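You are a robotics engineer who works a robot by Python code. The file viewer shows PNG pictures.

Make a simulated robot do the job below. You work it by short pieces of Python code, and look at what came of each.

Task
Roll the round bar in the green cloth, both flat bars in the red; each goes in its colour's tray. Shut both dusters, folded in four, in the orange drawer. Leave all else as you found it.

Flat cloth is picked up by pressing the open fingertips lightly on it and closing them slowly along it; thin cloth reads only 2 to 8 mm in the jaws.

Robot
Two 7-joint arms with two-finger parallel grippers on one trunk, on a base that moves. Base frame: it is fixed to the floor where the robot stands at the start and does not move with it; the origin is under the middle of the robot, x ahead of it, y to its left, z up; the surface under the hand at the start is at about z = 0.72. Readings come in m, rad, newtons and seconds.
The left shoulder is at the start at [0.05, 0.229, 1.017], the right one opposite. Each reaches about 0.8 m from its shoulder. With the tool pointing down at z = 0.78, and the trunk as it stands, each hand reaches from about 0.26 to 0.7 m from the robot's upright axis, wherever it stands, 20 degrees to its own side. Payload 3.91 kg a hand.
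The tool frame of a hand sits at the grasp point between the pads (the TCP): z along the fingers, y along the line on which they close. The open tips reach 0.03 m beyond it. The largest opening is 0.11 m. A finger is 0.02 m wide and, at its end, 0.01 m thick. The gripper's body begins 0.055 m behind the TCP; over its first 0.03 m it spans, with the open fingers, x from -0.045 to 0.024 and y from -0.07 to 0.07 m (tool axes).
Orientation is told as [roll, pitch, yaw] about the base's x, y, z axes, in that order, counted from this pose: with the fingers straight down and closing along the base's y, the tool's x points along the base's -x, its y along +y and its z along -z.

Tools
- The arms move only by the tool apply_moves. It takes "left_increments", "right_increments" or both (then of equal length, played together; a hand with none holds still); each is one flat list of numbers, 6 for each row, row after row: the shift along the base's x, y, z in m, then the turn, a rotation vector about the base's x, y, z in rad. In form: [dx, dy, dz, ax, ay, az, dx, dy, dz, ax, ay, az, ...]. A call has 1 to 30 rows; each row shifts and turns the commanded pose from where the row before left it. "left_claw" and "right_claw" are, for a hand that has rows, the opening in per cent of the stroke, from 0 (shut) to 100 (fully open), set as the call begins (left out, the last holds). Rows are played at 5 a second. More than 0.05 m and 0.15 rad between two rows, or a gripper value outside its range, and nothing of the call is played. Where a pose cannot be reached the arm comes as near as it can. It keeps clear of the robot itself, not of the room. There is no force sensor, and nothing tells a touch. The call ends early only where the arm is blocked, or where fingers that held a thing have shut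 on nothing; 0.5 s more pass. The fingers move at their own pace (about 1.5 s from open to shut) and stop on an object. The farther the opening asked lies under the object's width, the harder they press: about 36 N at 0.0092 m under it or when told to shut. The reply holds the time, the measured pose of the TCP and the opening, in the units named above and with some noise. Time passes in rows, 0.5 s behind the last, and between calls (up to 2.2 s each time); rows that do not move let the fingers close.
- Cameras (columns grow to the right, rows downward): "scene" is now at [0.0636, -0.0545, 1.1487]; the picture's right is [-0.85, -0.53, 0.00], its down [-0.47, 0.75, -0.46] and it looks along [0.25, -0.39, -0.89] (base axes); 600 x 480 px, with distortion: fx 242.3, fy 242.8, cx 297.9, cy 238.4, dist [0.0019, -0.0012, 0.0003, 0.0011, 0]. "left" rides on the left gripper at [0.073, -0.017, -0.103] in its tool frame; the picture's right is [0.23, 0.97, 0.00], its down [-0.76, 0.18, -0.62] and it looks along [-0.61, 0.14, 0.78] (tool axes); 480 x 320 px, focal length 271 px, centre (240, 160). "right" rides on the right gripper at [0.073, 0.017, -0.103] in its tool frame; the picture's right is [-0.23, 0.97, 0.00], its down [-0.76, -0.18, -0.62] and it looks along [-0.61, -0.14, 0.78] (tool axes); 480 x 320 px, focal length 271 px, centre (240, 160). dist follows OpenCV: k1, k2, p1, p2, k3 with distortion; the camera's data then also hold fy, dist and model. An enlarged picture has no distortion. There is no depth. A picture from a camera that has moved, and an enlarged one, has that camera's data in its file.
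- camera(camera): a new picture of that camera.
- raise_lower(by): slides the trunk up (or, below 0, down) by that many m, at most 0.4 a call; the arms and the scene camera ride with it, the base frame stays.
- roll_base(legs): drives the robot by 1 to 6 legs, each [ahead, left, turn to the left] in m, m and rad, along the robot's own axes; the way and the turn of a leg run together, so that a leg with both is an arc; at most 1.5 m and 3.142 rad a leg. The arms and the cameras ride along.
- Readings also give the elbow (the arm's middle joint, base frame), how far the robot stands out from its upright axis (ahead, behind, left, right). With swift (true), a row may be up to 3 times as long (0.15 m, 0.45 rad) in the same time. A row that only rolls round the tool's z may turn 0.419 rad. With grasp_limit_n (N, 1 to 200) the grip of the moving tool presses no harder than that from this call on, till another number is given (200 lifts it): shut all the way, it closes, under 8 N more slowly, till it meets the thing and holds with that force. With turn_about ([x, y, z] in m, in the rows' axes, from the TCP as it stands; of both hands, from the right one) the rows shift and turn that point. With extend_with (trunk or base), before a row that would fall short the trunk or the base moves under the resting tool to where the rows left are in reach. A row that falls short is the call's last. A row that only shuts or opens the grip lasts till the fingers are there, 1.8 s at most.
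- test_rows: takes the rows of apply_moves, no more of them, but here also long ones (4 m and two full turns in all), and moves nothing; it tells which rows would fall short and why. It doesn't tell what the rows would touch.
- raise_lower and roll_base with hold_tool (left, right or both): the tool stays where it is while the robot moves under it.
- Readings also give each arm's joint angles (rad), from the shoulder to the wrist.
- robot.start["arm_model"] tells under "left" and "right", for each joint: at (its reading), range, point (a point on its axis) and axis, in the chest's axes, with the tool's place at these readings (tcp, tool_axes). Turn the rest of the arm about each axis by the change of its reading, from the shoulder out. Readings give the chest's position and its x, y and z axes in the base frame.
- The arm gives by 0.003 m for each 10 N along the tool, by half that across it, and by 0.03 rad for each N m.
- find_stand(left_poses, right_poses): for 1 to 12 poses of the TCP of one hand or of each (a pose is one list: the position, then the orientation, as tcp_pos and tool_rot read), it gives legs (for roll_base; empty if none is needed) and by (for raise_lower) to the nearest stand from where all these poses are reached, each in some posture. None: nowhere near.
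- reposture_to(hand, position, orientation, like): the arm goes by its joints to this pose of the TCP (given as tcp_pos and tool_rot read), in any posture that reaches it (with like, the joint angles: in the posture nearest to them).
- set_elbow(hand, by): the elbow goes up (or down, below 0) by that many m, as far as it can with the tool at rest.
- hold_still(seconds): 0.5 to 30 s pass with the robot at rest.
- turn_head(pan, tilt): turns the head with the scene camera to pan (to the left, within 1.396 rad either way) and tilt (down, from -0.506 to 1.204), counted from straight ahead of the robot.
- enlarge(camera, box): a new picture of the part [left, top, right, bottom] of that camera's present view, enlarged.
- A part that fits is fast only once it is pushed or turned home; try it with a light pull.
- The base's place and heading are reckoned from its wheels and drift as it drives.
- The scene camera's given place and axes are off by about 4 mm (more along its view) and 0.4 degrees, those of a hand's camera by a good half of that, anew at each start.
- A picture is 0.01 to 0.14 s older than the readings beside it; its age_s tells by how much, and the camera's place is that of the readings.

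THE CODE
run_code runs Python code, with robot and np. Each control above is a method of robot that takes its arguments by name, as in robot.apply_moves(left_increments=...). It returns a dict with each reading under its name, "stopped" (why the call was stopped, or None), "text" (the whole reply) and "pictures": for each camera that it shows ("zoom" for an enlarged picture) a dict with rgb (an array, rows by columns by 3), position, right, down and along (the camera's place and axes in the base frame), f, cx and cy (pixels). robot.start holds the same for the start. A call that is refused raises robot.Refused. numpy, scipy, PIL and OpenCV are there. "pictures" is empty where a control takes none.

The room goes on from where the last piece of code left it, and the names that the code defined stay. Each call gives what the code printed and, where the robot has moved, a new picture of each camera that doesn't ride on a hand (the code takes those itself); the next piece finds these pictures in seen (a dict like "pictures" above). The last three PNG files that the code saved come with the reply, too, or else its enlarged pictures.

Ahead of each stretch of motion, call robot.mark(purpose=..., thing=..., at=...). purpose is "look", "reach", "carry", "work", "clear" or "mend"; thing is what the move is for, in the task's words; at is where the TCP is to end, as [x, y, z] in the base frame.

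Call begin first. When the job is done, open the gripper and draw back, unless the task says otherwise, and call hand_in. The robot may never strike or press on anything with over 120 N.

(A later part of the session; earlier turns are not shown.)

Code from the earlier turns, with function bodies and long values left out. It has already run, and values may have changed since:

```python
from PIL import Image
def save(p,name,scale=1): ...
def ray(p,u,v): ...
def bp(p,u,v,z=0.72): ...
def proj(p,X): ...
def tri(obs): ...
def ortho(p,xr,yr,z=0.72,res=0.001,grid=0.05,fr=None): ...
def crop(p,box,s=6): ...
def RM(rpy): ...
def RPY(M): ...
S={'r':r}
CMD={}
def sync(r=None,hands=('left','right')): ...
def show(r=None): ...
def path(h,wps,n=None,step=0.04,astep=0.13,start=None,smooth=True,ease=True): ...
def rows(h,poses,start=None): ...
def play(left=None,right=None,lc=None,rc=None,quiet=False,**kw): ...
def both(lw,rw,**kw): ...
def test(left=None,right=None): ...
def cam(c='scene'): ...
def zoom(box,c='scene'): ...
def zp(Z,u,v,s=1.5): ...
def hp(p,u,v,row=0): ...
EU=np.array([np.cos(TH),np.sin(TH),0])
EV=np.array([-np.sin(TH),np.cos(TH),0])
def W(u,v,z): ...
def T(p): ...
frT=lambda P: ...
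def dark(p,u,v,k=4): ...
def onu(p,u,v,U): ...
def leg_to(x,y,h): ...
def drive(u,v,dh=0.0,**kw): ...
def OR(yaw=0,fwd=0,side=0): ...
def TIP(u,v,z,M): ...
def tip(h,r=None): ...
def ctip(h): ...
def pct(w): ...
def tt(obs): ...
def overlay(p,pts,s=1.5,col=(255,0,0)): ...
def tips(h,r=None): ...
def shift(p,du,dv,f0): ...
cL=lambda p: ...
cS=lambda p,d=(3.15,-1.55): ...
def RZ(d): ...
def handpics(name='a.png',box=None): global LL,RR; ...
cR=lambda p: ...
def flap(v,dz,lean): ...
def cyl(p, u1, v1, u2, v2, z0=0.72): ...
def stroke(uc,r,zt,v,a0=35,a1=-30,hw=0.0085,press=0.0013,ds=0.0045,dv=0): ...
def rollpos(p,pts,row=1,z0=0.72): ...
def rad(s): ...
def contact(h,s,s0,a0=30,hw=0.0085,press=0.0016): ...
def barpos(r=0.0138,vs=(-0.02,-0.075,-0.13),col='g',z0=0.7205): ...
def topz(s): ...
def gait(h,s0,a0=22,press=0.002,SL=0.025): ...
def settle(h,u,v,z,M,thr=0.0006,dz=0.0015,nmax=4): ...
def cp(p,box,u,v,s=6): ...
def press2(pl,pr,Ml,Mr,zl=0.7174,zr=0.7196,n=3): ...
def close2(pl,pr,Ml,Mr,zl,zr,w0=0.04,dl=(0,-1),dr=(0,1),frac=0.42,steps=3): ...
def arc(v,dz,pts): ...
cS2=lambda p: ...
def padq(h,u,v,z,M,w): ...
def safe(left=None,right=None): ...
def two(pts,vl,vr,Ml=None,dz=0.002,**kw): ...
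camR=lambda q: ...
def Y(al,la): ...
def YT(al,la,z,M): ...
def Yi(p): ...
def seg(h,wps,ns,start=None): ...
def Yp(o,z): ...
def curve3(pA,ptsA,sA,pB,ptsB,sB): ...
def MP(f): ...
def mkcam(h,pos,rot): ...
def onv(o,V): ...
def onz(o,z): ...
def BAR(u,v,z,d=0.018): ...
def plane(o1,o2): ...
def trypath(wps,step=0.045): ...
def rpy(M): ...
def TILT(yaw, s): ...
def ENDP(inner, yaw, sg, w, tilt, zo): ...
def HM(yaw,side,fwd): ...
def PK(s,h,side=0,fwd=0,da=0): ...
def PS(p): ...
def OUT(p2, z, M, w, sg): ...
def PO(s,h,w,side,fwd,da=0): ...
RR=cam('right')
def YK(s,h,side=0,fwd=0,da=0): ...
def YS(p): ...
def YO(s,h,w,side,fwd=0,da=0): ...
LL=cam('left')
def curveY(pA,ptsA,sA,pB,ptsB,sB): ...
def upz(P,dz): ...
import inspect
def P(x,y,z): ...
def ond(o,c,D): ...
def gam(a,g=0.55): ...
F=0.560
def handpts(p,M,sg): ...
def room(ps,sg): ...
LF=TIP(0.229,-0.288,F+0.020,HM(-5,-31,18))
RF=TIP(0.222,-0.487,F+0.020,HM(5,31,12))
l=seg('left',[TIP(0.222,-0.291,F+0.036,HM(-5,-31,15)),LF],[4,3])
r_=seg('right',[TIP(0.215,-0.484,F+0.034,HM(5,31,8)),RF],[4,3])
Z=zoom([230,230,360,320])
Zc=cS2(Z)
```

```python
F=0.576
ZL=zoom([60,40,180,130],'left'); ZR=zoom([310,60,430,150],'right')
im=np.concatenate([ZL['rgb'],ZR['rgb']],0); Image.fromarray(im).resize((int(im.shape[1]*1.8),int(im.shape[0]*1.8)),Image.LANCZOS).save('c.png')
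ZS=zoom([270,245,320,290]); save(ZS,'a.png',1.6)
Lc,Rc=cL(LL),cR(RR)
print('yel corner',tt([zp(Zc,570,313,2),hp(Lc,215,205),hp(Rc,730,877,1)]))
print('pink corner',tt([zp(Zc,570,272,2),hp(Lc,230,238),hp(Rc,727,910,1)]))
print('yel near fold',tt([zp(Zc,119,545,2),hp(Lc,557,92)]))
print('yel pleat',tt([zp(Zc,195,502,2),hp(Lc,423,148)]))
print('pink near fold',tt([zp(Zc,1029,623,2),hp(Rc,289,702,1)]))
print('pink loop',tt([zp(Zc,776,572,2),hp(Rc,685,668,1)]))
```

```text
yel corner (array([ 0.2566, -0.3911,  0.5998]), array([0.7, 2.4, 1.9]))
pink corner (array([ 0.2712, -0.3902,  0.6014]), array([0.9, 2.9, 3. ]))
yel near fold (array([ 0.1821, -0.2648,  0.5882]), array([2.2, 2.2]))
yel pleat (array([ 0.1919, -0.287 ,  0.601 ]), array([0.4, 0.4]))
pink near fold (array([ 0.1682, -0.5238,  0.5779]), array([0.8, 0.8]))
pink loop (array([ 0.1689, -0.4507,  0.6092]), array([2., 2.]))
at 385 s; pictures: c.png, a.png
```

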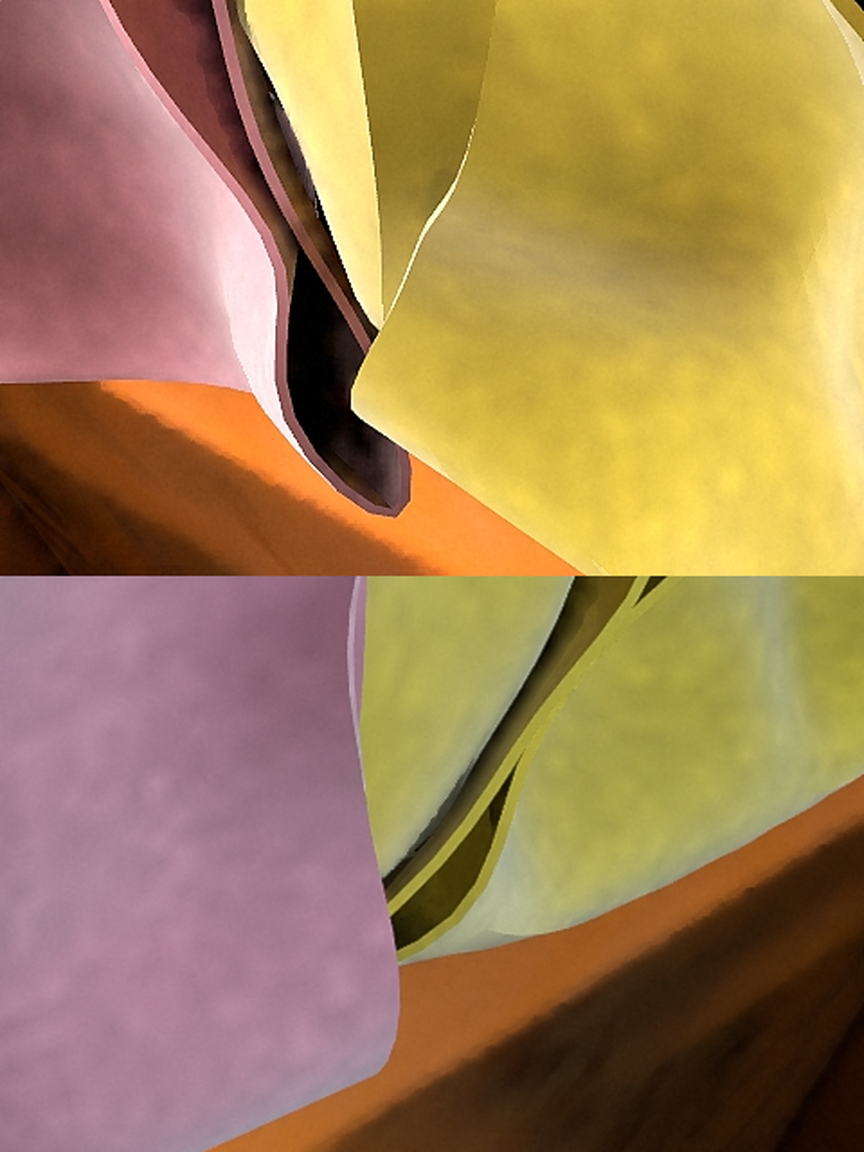

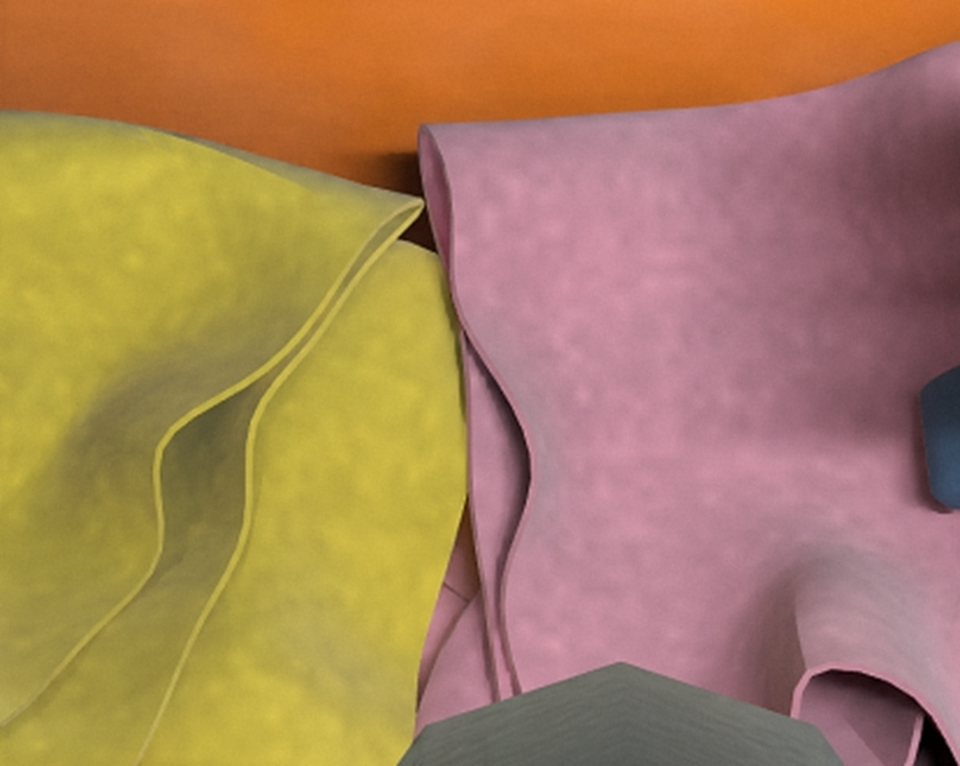

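```python
l0=[TIP(0.229,-0.286,0.589,HM(-5,-31,18)),TIP(0.229,-0.284,0.593,HM(-5,-31,18)),TIP(0.229,-0.283,0.594,HM(-5,-31,18))]
r0=[TIP(0.222,-0.489,0.591,HM(5,31,12)),TIP(0.222,-0.491,0.595,HM(5,31,12)),TIP(0.222,-0.492,0.596,HM(5,31,12))]
l=l0+seg('left',[TIP(0.222,-0.258,0.610,HM(-5,-28,16)),TIP(0.205,-0.255,0.645,HM(-4,-22,10)),TIP(0.165,-0.285,0.705,HM(-3,-15,-3))],[3,2,4],start=l0[-1])
r_=r0+seg('right',[TIP(0.216,-0.523,0.616,HM(5,28,11)),TIP(0.20,-0.528,0.650,HM(4,22,6)),TIP(0.16,-0.495,0.705,HM(3,15,-4))],[3,2,4],start=r0[-1])
print('room table,front,wall,floor',room(l,1),room(r_,-1))
assert min(room(l,1).min(),room(r_,-1).min())>0.012
safe(l,r_)
robot.mark(purpose='clear',thing='both folded dusters in the orange drawer',at=[float(x) for x in r_[-1][0]])
play(l,r_,lc=pct(0.020),rc=pct(0.022))
print(tip('left'),tip('right'))
Z=zoom([230,230,360,320]); Zc=cS2(Z); save(Z,'a.png',2.0); handpics('c.png')
```

```text
room table,front,wall,floor [0.012 0.024 0.034 0.041] [0.02  0.022 0.039 0.046]
Traceback (most recent call last):
  File "code202", line 6, in <module>
    assert min(room(l,1).min(),room(r_,-1).min())>0.012
           ^^^^^^^^^^^^^^^^^^^^^^^^^^^^^^^^^^^^^^^^^^^^
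AssertionError
at 385 s; pictures: none, as the robot has not moved
```

```python
l0=[TIP(0.228,-0.286,0.589,HM(-5,-31,18)),TIP(0.226,-0.284,0.593,HM(-5,-31,18)),TIP(0.225,-0.283,0.594,HM(-5,-31,18))]
l=l0+seg('left',[TIP(0.217,-0.259,0.610,HM(-4,-28,16)),TIP(0.198,-0.257,0.645,HM(-3,-22,10)),TIP(0.165,-0.285,0.705,HM(-3,-15,-3))],[3,2,4],start=l0[-1])
print('room table,front,wall,floor',room(l,1),room(r_,-1))
assert min(room(l,1).min(),room(r_,-1).min())>0.012
safe(l,r_)
robot.mark(purpose='clear',thing='both folded dusters in the orange drawer',at=[float(x) for x in r_[-1][0]])
play(l,r_,lc=pct(0.020),rc=pct(0.022))
print(tip('left'),tip('right'))
Z=zoom([230,230,360,320]); Zc=cS2(Z); save(Z,'a.png',2.0); handpics('c.png')
```

```text
room table,front,wall,floor [0.017 0.018 0.035 0.041] [0.02  0.022 0.039 0.046]
t 388.3 stopped None
left [ 0.1131 -0.303   0.7353] [-0.258  0.054 -0.237] w 0.0195 elb [0.034 0.024 0.941] err [-0.6  0.   1.4] q [ 1.21  0.84 -1.46  1.97  1.46 -1.32  1.04]
right [ 0.0683 -0.5241  0.7352] [ 0.264  0.07  -0.131] w 0.0224 elb [-0.081 -0.83   0.956] err [-0.1 -0.3  1.3] q [ 1.33  0.7  -1.61  1.95 -1.66  1.24 -1.95]
base [-0.2948, -0.372, -0.171] chest [-0.2964, -0.3712, 1.0173]
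[ 0.16429641 -0.28496269  0.70633522] [ 0.15996904 -0.49525112  0.70631031]
at 388 s; pictures: scene, a.png, c.png
```

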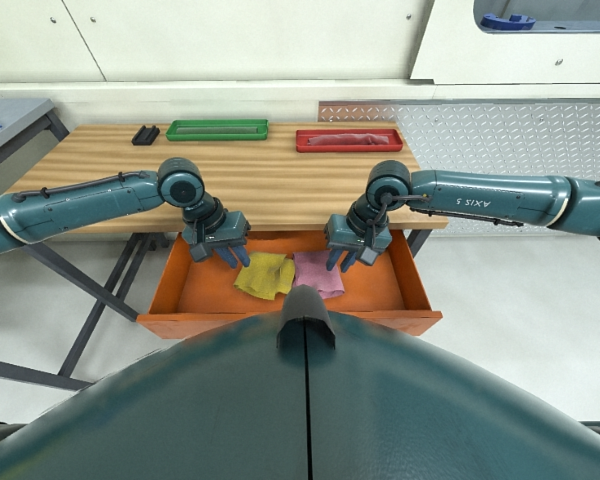

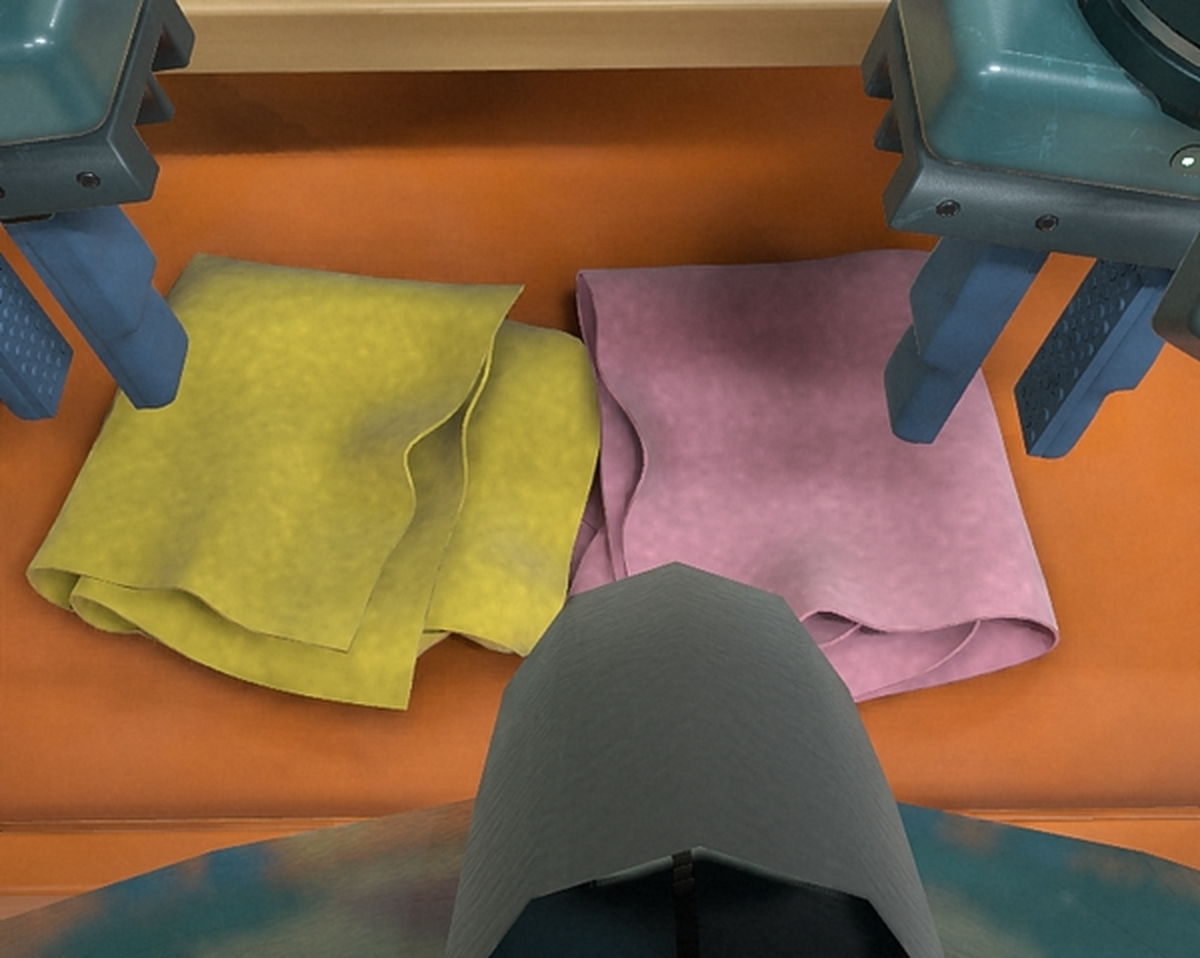

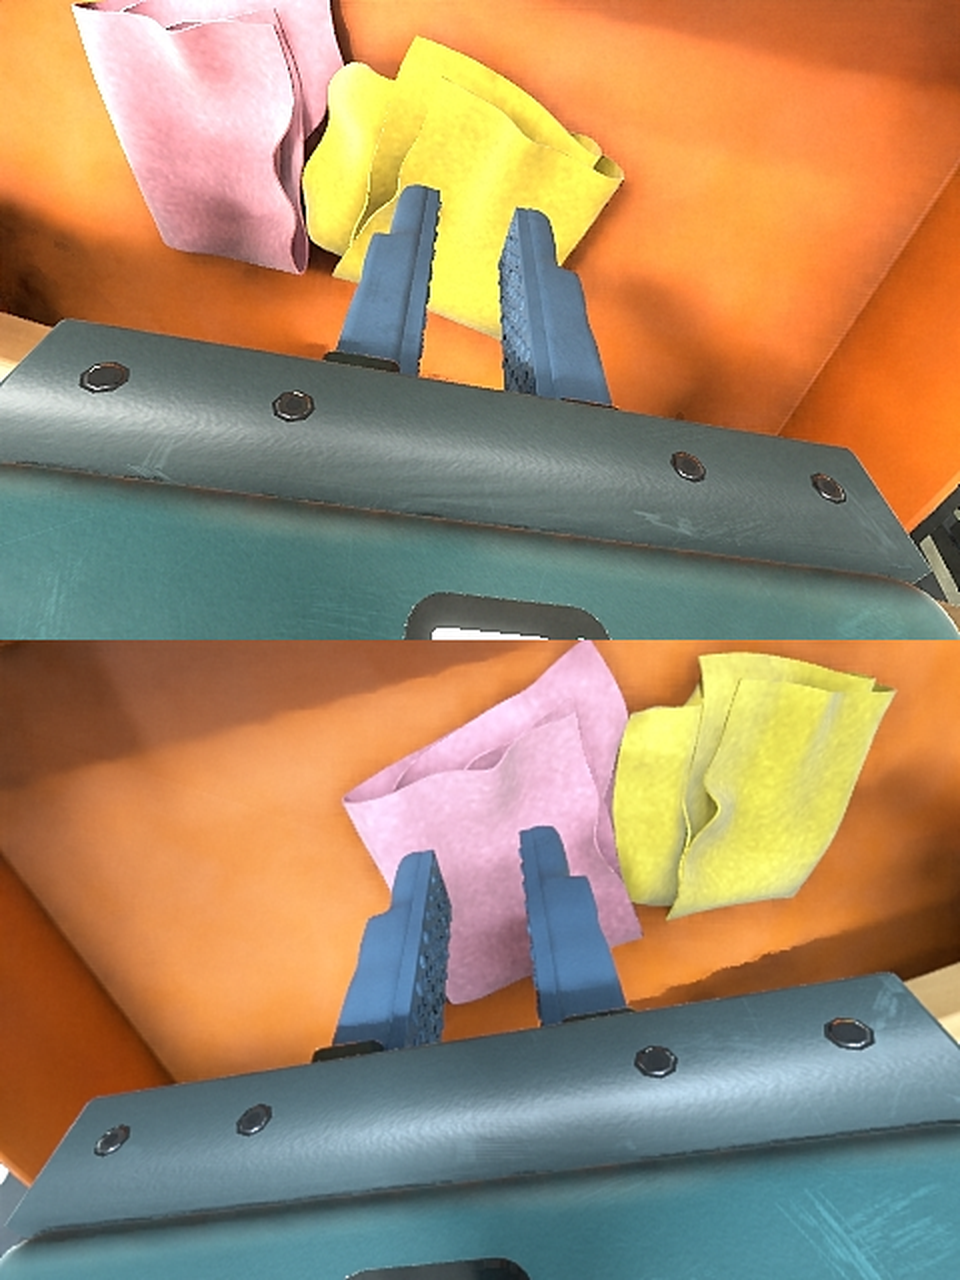

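```python
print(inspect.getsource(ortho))
Lc,Rc=cL(LL),cR(RR)
pts={'Y L1 corner':[zp(Zc,349,651,2),hp(Lc,441,71),hp(Rc,740,680,1)],
'Y L2 corner':[zp(Zc,407,710,2),hp(Lc,418,37),hp(Rc,699,657,1)],
'Y near fold':[zp(Zc,27,572,2),hp(Lc,624,177),hp(Rc,895,690,1)],
'Y far inner top':[zp(Zc,523,286,2),hp(Lc,333,274),hp(Rc,668,920,1)],
'Y far fold':[zp(Zc,197,254,2),hp(Rc,795,897,1)],
'Y L3 corner':[zp(Zc,526,657,2),hp(Lc,352,63),hp(Rc,630,714,1)],
'P near fold':[zp(Zc,1058,638,2),hp(Lc,73,5),hp(Rc,342,799,1)],
'P far inner':[zp(Zc,578,271,2),hp(Lc,303,274),hp(Rc,641,938,1)],
'P L1 corner':[hp(Lc,275,23),hp(Rc,577,712,1)],
'P far fold':[hp(Lc,167,247),hp(Rc,452,1003,1)],
'P wave':[zp(Zc,820,613,2),hp(Lc,168,30),hp(Rc,492,768,1)]}
for k,v in pts.items(): print(k,tt(v))
print('P bottom corner',T(bp(*hp(Rc,588,638,1),0.578)).round(3))
ims=[ortho(p,(0.09,0.33),(-0.56,-0.21),0.585,0.0004,0.05,fr=frT) for p in (Zc,Lc,Rc)]
print(type(ims[0]))
for im,n in zip(ims,'abc'):
    (im if isinstance(im,Image.Image) else Image.fromarray(im)).save(n+'.png')
```

```text
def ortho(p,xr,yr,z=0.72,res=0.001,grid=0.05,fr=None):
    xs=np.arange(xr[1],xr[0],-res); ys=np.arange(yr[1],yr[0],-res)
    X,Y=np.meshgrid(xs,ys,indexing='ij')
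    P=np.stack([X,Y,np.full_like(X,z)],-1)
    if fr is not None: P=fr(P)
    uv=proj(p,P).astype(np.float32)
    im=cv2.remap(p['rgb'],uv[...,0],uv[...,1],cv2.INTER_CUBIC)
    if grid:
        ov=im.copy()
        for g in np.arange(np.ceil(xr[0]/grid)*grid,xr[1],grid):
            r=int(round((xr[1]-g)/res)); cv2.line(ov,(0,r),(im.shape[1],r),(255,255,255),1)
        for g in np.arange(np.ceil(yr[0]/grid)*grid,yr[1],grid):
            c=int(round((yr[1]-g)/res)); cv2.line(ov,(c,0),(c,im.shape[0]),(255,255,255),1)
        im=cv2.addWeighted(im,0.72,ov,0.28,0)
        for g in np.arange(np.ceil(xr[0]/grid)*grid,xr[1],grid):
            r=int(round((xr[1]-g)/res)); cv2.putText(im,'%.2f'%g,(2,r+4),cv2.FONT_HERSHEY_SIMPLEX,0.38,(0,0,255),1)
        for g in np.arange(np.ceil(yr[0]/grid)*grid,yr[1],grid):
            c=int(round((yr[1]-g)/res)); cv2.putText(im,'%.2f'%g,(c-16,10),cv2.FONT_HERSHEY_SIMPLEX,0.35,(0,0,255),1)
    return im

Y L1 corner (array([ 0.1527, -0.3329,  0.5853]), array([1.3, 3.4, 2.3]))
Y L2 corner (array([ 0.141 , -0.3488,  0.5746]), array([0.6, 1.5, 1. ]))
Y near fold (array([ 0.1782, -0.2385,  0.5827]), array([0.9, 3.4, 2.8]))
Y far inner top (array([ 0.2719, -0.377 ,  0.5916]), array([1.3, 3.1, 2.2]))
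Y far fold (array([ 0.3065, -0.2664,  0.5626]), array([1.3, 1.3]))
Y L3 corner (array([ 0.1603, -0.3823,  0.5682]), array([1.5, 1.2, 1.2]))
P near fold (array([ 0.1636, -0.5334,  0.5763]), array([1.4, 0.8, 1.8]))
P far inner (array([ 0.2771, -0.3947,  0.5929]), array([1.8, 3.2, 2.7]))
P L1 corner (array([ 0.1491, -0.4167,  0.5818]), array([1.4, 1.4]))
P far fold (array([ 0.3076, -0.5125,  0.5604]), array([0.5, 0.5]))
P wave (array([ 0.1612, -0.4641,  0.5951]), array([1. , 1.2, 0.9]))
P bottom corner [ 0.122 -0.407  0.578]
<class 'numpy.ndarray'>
at 388 s; pictures: a.png, b.png, c.png
```

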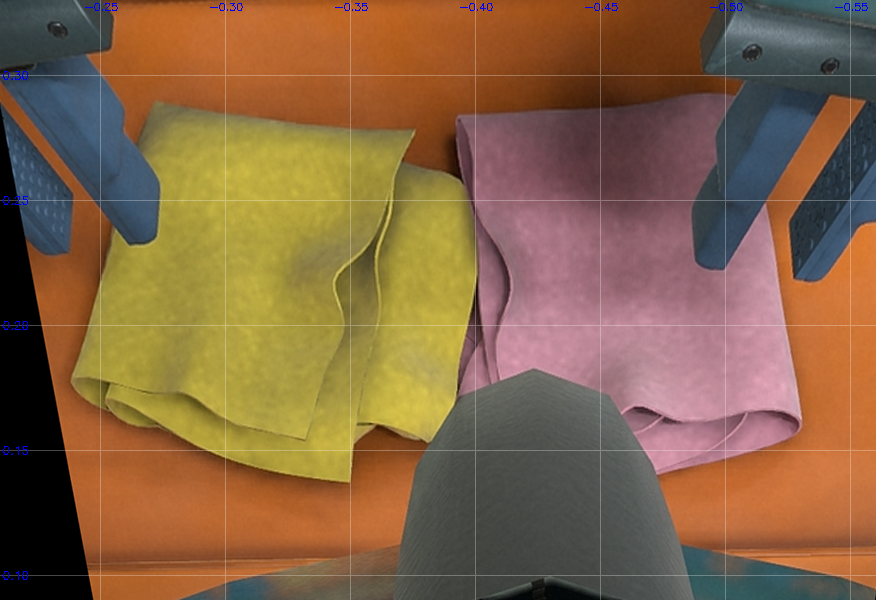

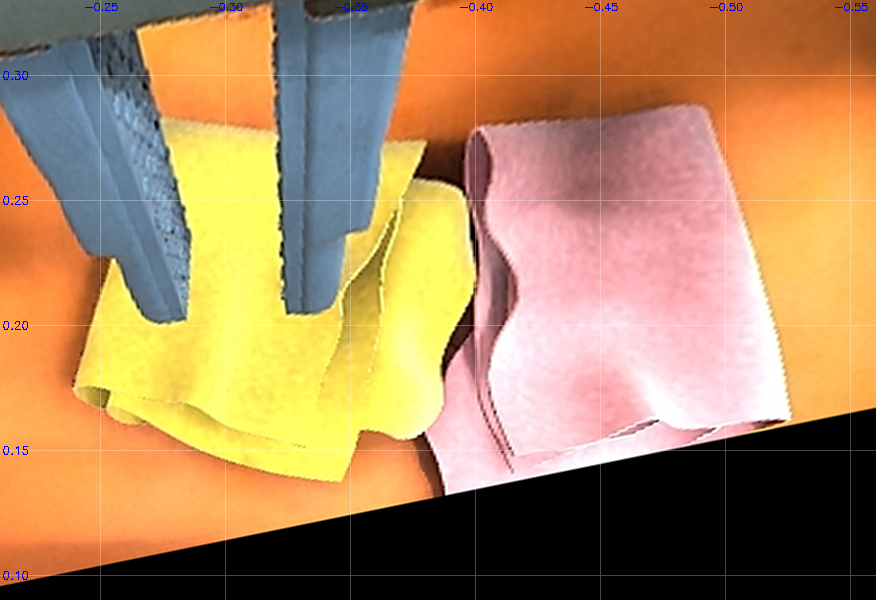

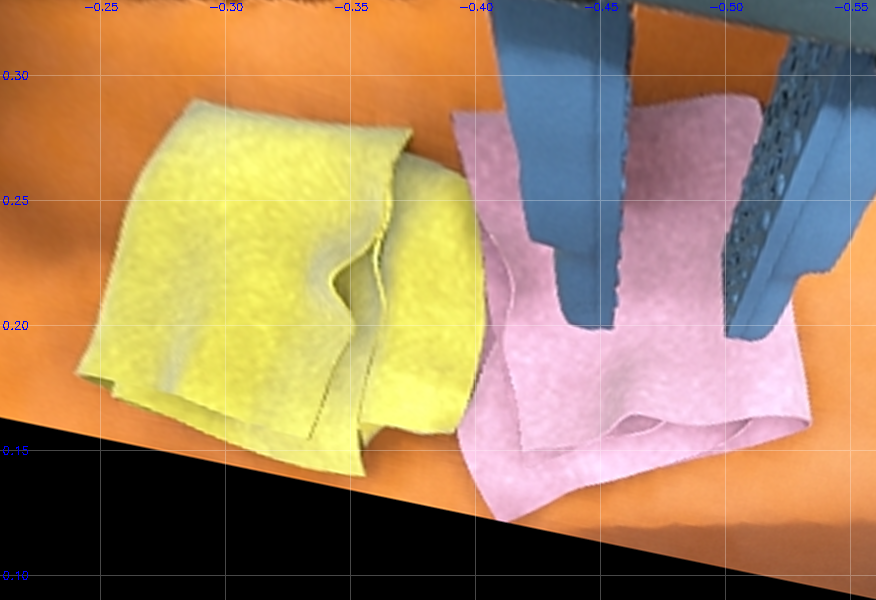

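```python
ZL=zoom([135,10,270,145],'left'); ZR=zoom([290,0,455,145],'right')
save(ZL,'a.png',2.6); save(ZR,'b.png',2.6); ZLc,ZRc=cL(ZL),cR(ZR)
ZS=zoom([250,245,310,310]); save(ZS,'c.png',1.8); ZSc=cS2(ZS)
print(ZL['rgb'].shape,ZR['rgb'].shape,ZS['rgb'].shape)
```

```text
(320, 480, 3) (320, 480, 3) (479, 600, 3)
at 388 s; pictures: a.png, b.png, c.png
```

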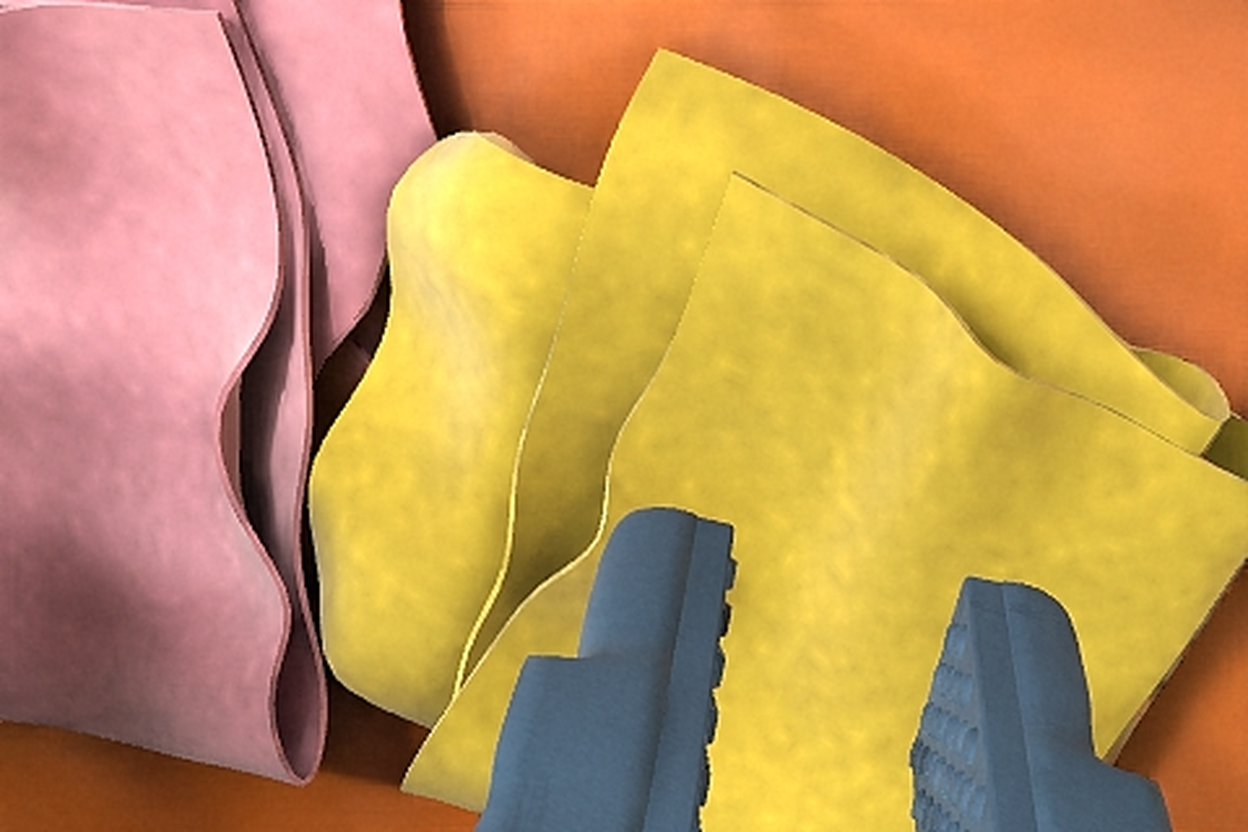

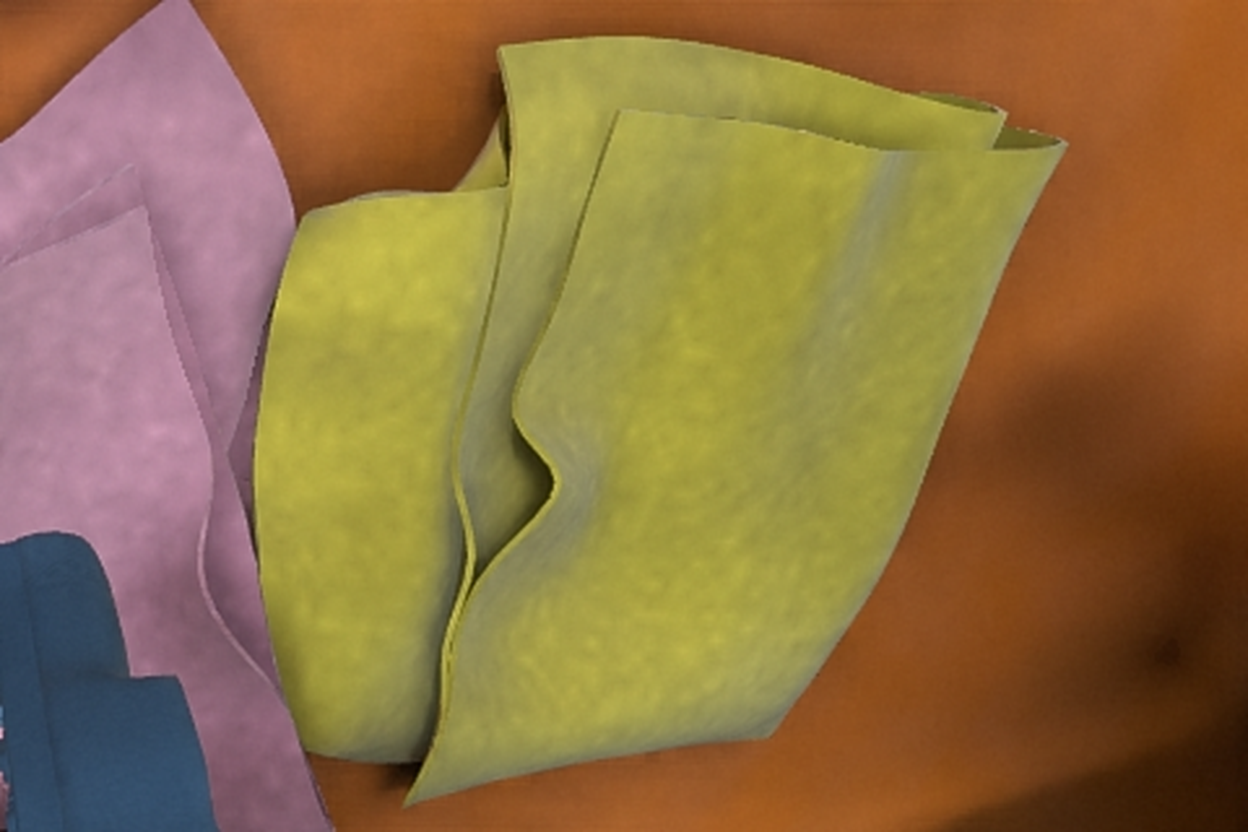

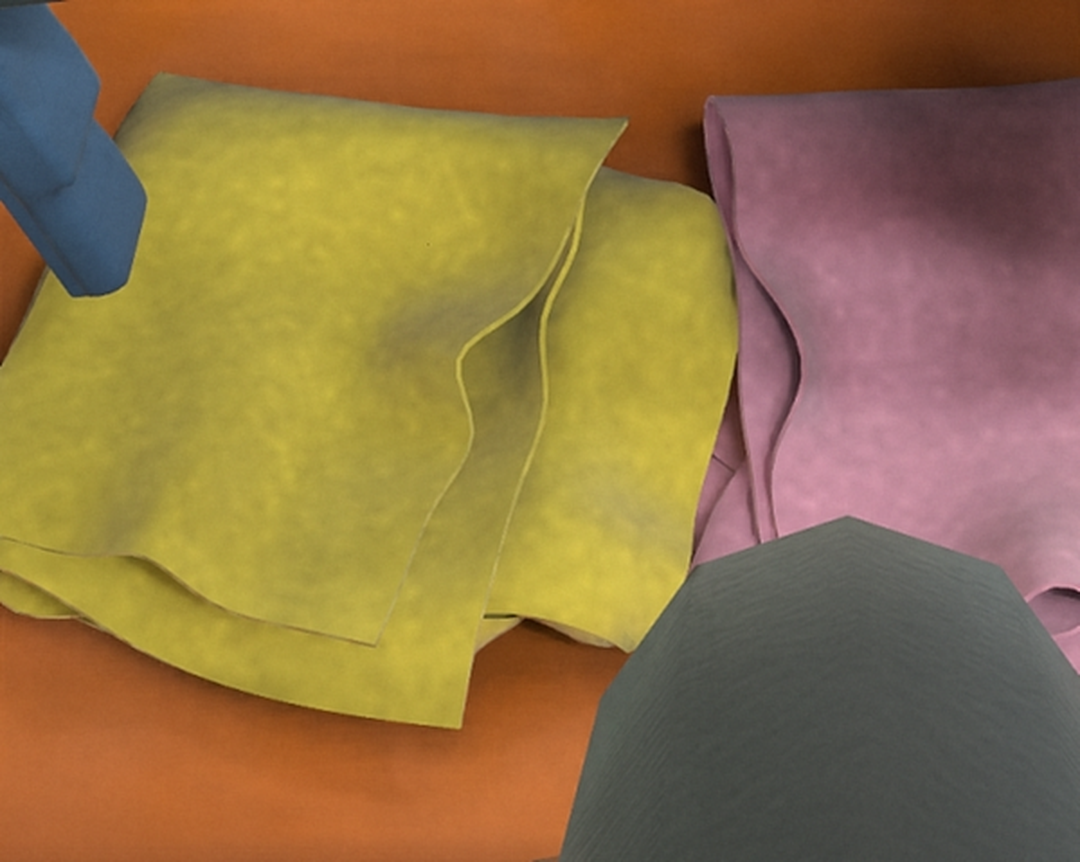

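```python
print('L1 apex',tt([zp(ZSc,462,358,1.8),zp(ZRc,556,480,2.6)]))
print('L1 dip',tt([zp(ZSc,471,435,1.8),zp(ZRc,516,400,2.6)]))
def curve_tri(pa,A,sa,pb,B,sb):
    # for each point on polyline A find best matching point on polyline B
    B=np.array(B,float); t=np.linspace(0,len(B)-1,200); Bs=np.stack([np.interp(t,np.arange(len(B)),B[:,k]) for k in (0,1)],1)
    for a in A:
        res=[tt([zp(pa,a[0],a[1],sa),zp(pb,b[0],b[1],sb)]) for b in Bs]
        i=int(np.argmin([r[1][0] for r in res])); print(a,Bs[i].round(),res[i])
L2R=[(500,47),(510,120),(508,190),(490,290),(470,385),(457,460),(462,505),(472,555),(462,600),(447,660),(440,730),(407,803)]
print('L2 edge scene/right'); curve_tri(ZSc,[(580,235),(552,295),(543,335),(546,385),(535,445),(510,520),(488,610)],1.8,ZRc,L2R,2.6)
L2L=[(660,50),(610,140),(592,200),(565,300),(535,400),(515,480),(510,550),(490,610),(465,665),(455,700)]
print('L2 edge left/right'); curve_tri(ZLc,[(565,300),(535,400),(515,480),(510,550),(490,610)],2.6,ZRc,L2R,2.6)
print('L2 edge scene/left'); curve_tri(ZSc,[(552,295),(543,335),(546,385),(535,445),(510,520)],1.8,ZLc,L2L,2.6)
print('L3 near edge',tt([zp(ZSc,520,616,1.8),zp(ZRc,452,190,2.6)]))
for z in (0.575,0.585,0.595):
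    print(z,'hem left',T(bp(*zp(ZLc,311,490,2.6),z)).round(4),'hem scene',T(bp(*zp(ZSc,737,345,1.8),z)).round(4),'hem right',T(bp(*zp(ZRc,256,480,2.6),z)).round(4))
```

```text
L1 apex (array([ 0.2153, -0.3447,  0.5894]), array([0.1, 0.1]))
L1 dip (array([ 0.2023, -0.3469,  0.5796]), array([0.7, 0.7]))
L2 edge scene/right
(580, 235) [448. 657.] (array([ 0.245 , -0.3673,  0.5897]), array([0., 0.]))
(552, 295) [466. 583.] (array([ 0.2318, -0.362 ,  0.5873]), array([0., 0.]))
(543, 335) [468. 537.] (array([ 0.2231, -0.3606,  0.5857]), array([0., 0.]))
(546, 385) [459. 481.] (array([ 0.2121, -0.3617,  0.5844]), array([0., 0.]))
(535, 445) [466. 408.] (array([ 0.1986, -0.3603,  0.5839]), array([0.1, 0.1]))
(510, 520) [486. 310.] (array([ 0.1819, -0.3563,  0.5836]), array([0., 0.]))
(488, 610) [508. 185.] (array([ 0.1616, -0.3534,  0.5853]), array([0., 0.]))
L2 edge left/right
(565, 300) [492. 277.] (array([ 0.176 , -0.3562,  0.5854]), array([0.1, 0.1]))
(535, 400) [472. 378.] (array([ 0.193 , -0.3598,  0.585 ]), array([0., 0.]))
(515, 480) [457. 458.] (array([ 0.2075, -0.3622,  0.5845]), array([0., 0.]))
(510, 550) [465. 520.] (array([ 0.2194, -0.3615,  0.586 ]), array([0., 0.]))
(490, 610) [467. 578.] (array([ 0.2298, -0.3629,  0.5892]), array([0.1, 0.1]))
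L2 edge scene/left
(552, 295) [489. 613.] (array([ 0.2295, -0.3624,  0.5911]), array([0., 0.]))
(543, 335) [505. 564.] (array([ 0.2208, -0.3609,  0.5893]), array([0.1, 0.1]))
(546, 385) [513. 504.] (array([ 0.2114, -0.3618,  0.5855]), array([0.1, 0.1]))
(535, 445) [528. 427.] (array([ 0.1977, -0.3604,  0.5854]), array([0.1, 0.1]))
(510, 520) [556. 330.] (array([ 0.1804, -0.3567,  0.5868]), array([0.1, 0.1]))
L3 near edge (array([ 0.1624, -0.3596,  0.579 ]), array([1., 1.]))
0.575 hem left [ 0.2239 -0.4043  0.575 ] hem scene [ 0.2274 -0.4004  0.575 ] hem right [ 0.2044 -0.3982  0.575 ]
0.585 hem left [ 0.2193 -0.3991  0.585 ] hem scene [ 0.2215 -0.4007  0.585 ] hem right [ 0.2004 -0.4026  0.585 ]
0.595 hem left [ 0.2147 -0.3938  0.595 ] hem scene [ 0.2156 -0.401   0.595 ] hem right [ 0.1964 -0.407   0.595 ]
at 388 s; pictures: none, as the robot has not moved
```

```python
F=0.573
MY=HM(-6,-6,8); wY=0.054
pa=(0.208,-0.318)
A1=OUT(pa,0.600,MY,wY,1)
l=path('left',[OUT((0.195,-0.305),0.65,HM(-5,-9,5),wY,1),A1],step=0.028)
print(len(l),'room',room(l,1),room([OUT(pa,0.578,MY,wY,1),OUT((0.203,-0.367),0.59,MY,0.004,1),OUT((0.203,-0.367),0.578,MY,0.05,1)],1))
print(test(l+[OUT(pa,0.578,MY,wY,1),OUT((0.203,-0.367),0.59,MY,0.004,1),OUT((0.203,-0.367),0.578,MY,0.05,1)]))
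assert room(l,1).min()>0.012
safe(l)
robot.mark(purpose='mend',thing="the yellow duster's upper half, to even it with the lower",at=[float(x) for x in OUT(pa,0.578,MY,wY,1)[0]])
play(l,lc=pct(wY))
print(tip('left'))
Z=zoom([230,230,360,320]); Zc=cS2(Z); save(Z,'a.png',2.0)
LL=cam('left'); save(LL,'b.png',2.4); ZR=zoom([290,0,455,145],'right'); save(ZR,'c.png',2.6)
```

```text
6 room [0.025 0.019 0.138 0.103] [0.028 0.005 0.155 0.081]
every row is in reach
t 390.0 stopped None
left [ 0.1356 -0.3724  0.6321] [-0.108 -0.136 -0.285] w 0.0535 elb [ 0.06  -0.059  0.892] err [-0.1 -0.4 -0.2] q [ 1.11  0.53 -1.63  1.73  1.03 -1.2   1.17]
right [ 0.0683 -0.5242  0.735 ] [ 0.265  0.068 -0.131] w 0.0224 elb [-0.081 -0.83   0.956] err [-0.1 -0.4  1.1] q [ 1.33  0.7  -1.61  1.95 -1.66  1.24 -1.95]
base [-0.2948, -0.372, -0.171] chest [-0.2964, -0.3711, 1.0168]
[ 0.20470346 -0.34519034  0.60255019]
at 390 s; pictures: scene, a.png, b.png, c.png
```

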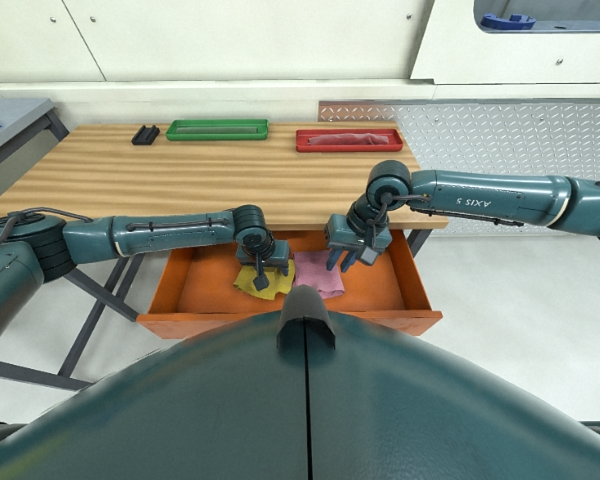

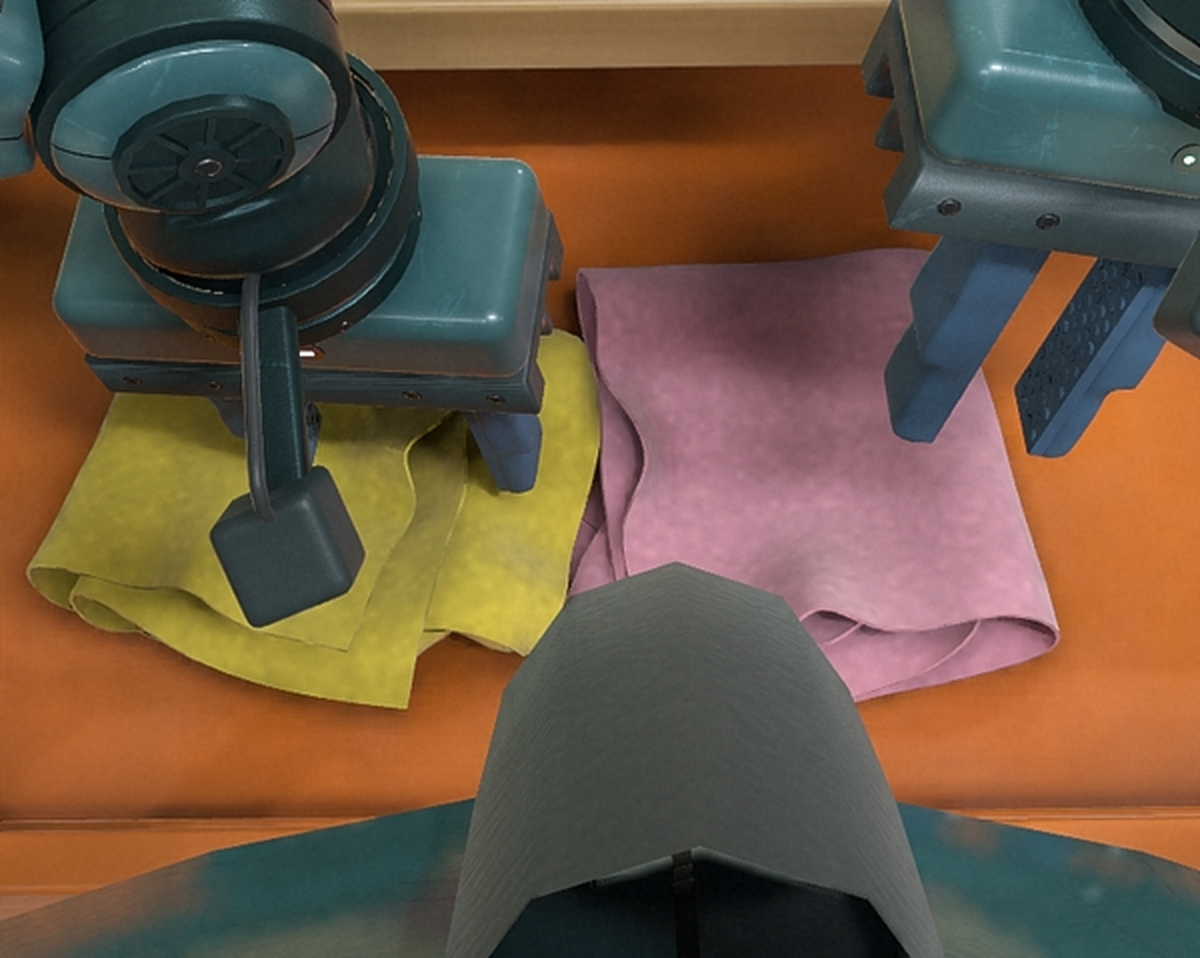

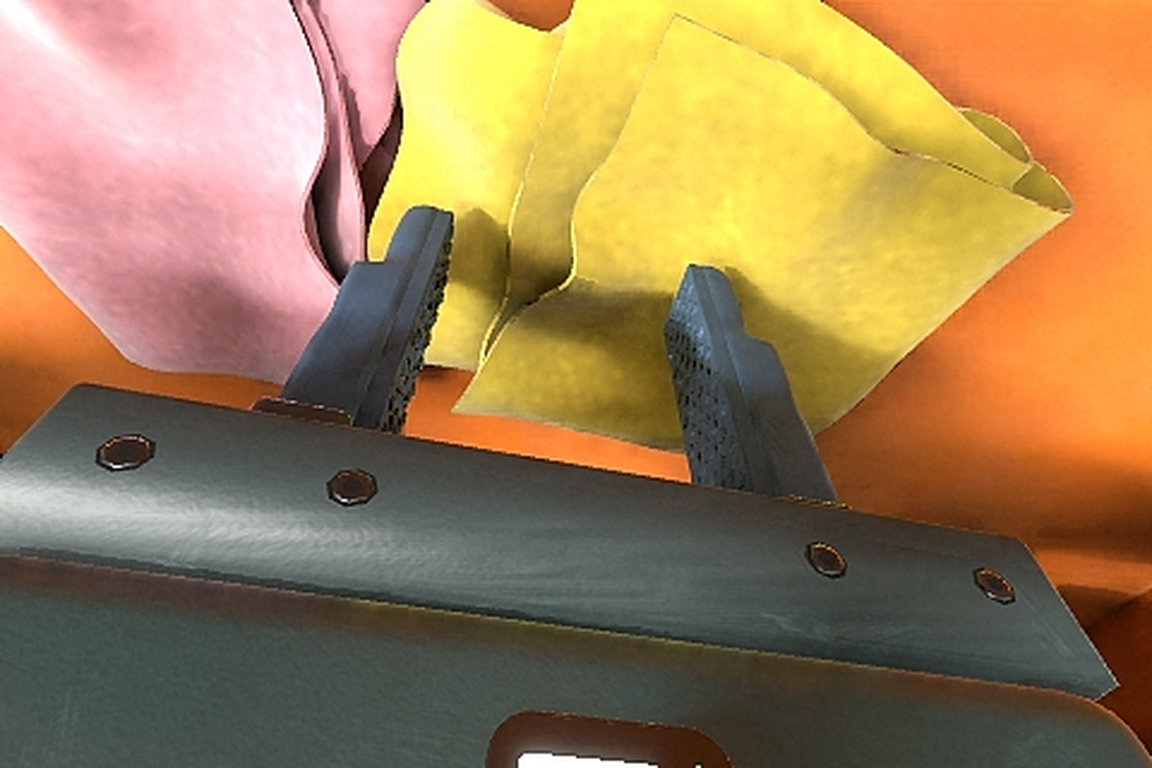

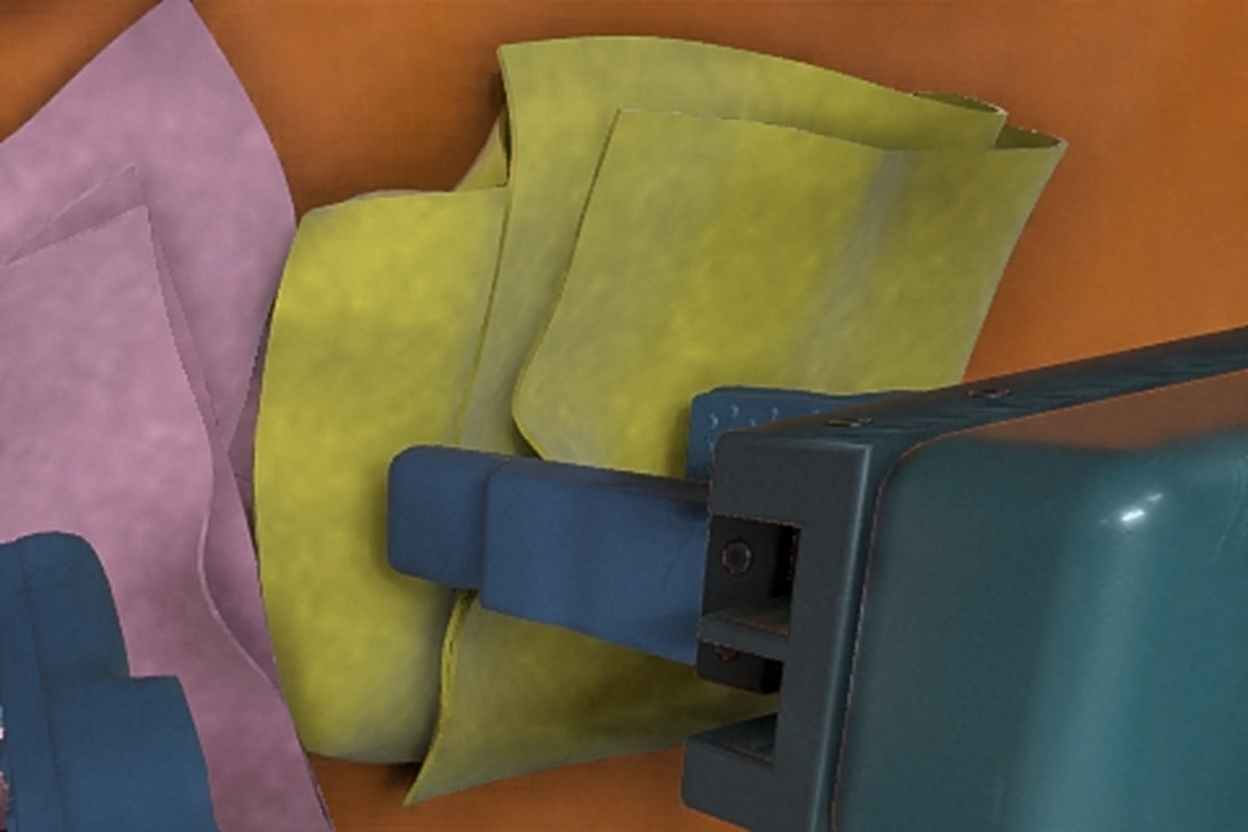

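```python
L2c=cL(LL); ZR2c=cR(ZR)
print('L1 corner, left-left',tt([zp(ZLc,733,172,2.6),zp(L2c,675,14,2.4)]),'left-right',tt([zp(ZR2c,620,111,2.6),zp(L2c,675,14,2.4)]))
print('near fold',tt([hp(Lc,624,177),zp(L2c,1073,210,2.4)]),tt([zp(ZR2c,1068,144,2.6),zp(L2c,1073,210,2.4)]))
print('far inner',tt([zp(ZLc,402,790,2.6),zp(L2c,452,411,2.4)]),tt([zp(ZR2c,405,805,2.6),zp(L2c,452,411,2.4)]))
print('apex',tt([zp(ZSc,462,358,1.8),zp(L2c,568,287,2.4)]))
print('right finger near outer tip corner',tt([zp(Zc,533,490,2),zp(ZR2c,392,455,2.6)]),tt([zp(L2c,412,209,2.4),zp(ZR2c,392,455,2.6)]),tt([zp(L2c,412,209,2.4),zp(Zc,533,490,2)]))
p,M=CMD['left']; print('model',T(p+M@np.array([0.01,-0.027-0.01,0.03])))
print('left finger near inner tip corner',tt([zp(L2c,689,265,2.4),zp(ZR2c,692,397,2.6)]),'model',T(p+M@np.array([0.01,0.027,0.03])))
```

```text
L1 corner, left-left (array([ 0.1514, -0.3319,  0.5872]), array([0.4, 0.4])) left-right (array([ 0.154 , -0.3318,  0.5835]), array([1.1, 1.1]))
near fold (array([ 0.1752, -0.2394,  0.5862]), array([1.5, 1.5])) (array([ 0.1819, -0.2326,  0.5778]), array([1.5, 1.5]))
far inner (array([ 0.2673, -0.3748,  0.5953]), array([0.1, 0.1])) (array([ 0.2762, -0.3767,  0.5885]), array([0.6, 0.6]))
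apex (array([ 0.2126, -0.345 ,  0.5952]), array([0.6, 0.6]))
right finger near outer tip corner (array([ 0.1981, -0.3825,  0.5974]), array([0.1, 0.1])) (array([ 0.1978, -0.3825,  0.5972]), array([0.3, 0.3])) (array([ 0.1979, -0.3825,  0.5973]), array([0.4, 0.4]))
model [ 0.19057245 -0.38016829  0.60523299]
left finger near inner tip corner (array([ 0.2072, -0.3157,  0.5869]), array([0.6, 0.6])) model [ 0.19815157 -0.31696489  0.59860827]
at 390 s; pictures: none, as the robot has not moved
```

```python
MY=HM(-6,-6,7)
robot.mark(purpose='mend',thing="the yellow duster's upper half, to even it with the lower",at=[float(x) for x in OUT(pa,0.581,MY,wY,1)[0]])
zz=0.583
l=[OUT(pa,0.590,MY,wY,1),OUT(pa,zz,MY,wY,1)]; safe(l); play(l,quiet=True)
for k in range(3):
    e=S['r']['left_tcp_pos'][2]-CMD['left'][0][2]; print(zz,round(e*1000,2))
    if e>0.0003 or k==2: break
    zz-=0.002; play([OUT(pa,zz,MY,wY,1)],quiet=True)
show()
LL=cam('left'); save(LL,'b.png',2.4); ZR=zoom([290,0,455,145],'right'); save(ZR,'c.png',2.6)
```

```text
0.583 -0.11
0.581 0.19
0.579 -0.01
t 391.8 stopped None
left [ 0.1361 -0.3725  0.6114] [-0.107 -0.122 -0.286] w 0.0535 elb [ 0.057 -0.065  0.882] err [-0.1 -0.4 -0. ] q [ 1.08  0.51 -1.64  1.67  1.03 -1.17  1.14]
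right [ 0.0683 -0.5242  0.735 ] [ 0.265  0.068 -0.131] w 0.0224 elb [-0.081 -0.83   0.956] err [-0.1 -0.4  1.1] q [ 1.33  0.7  -1.61  1.95 -1.66  1.24 -1.95]
base [-0.2948, -0.372, -0.171] chest [-0.2964, -0.3712, 1.0168]
at 392 s; pictures: scene, b.png, c.png
```

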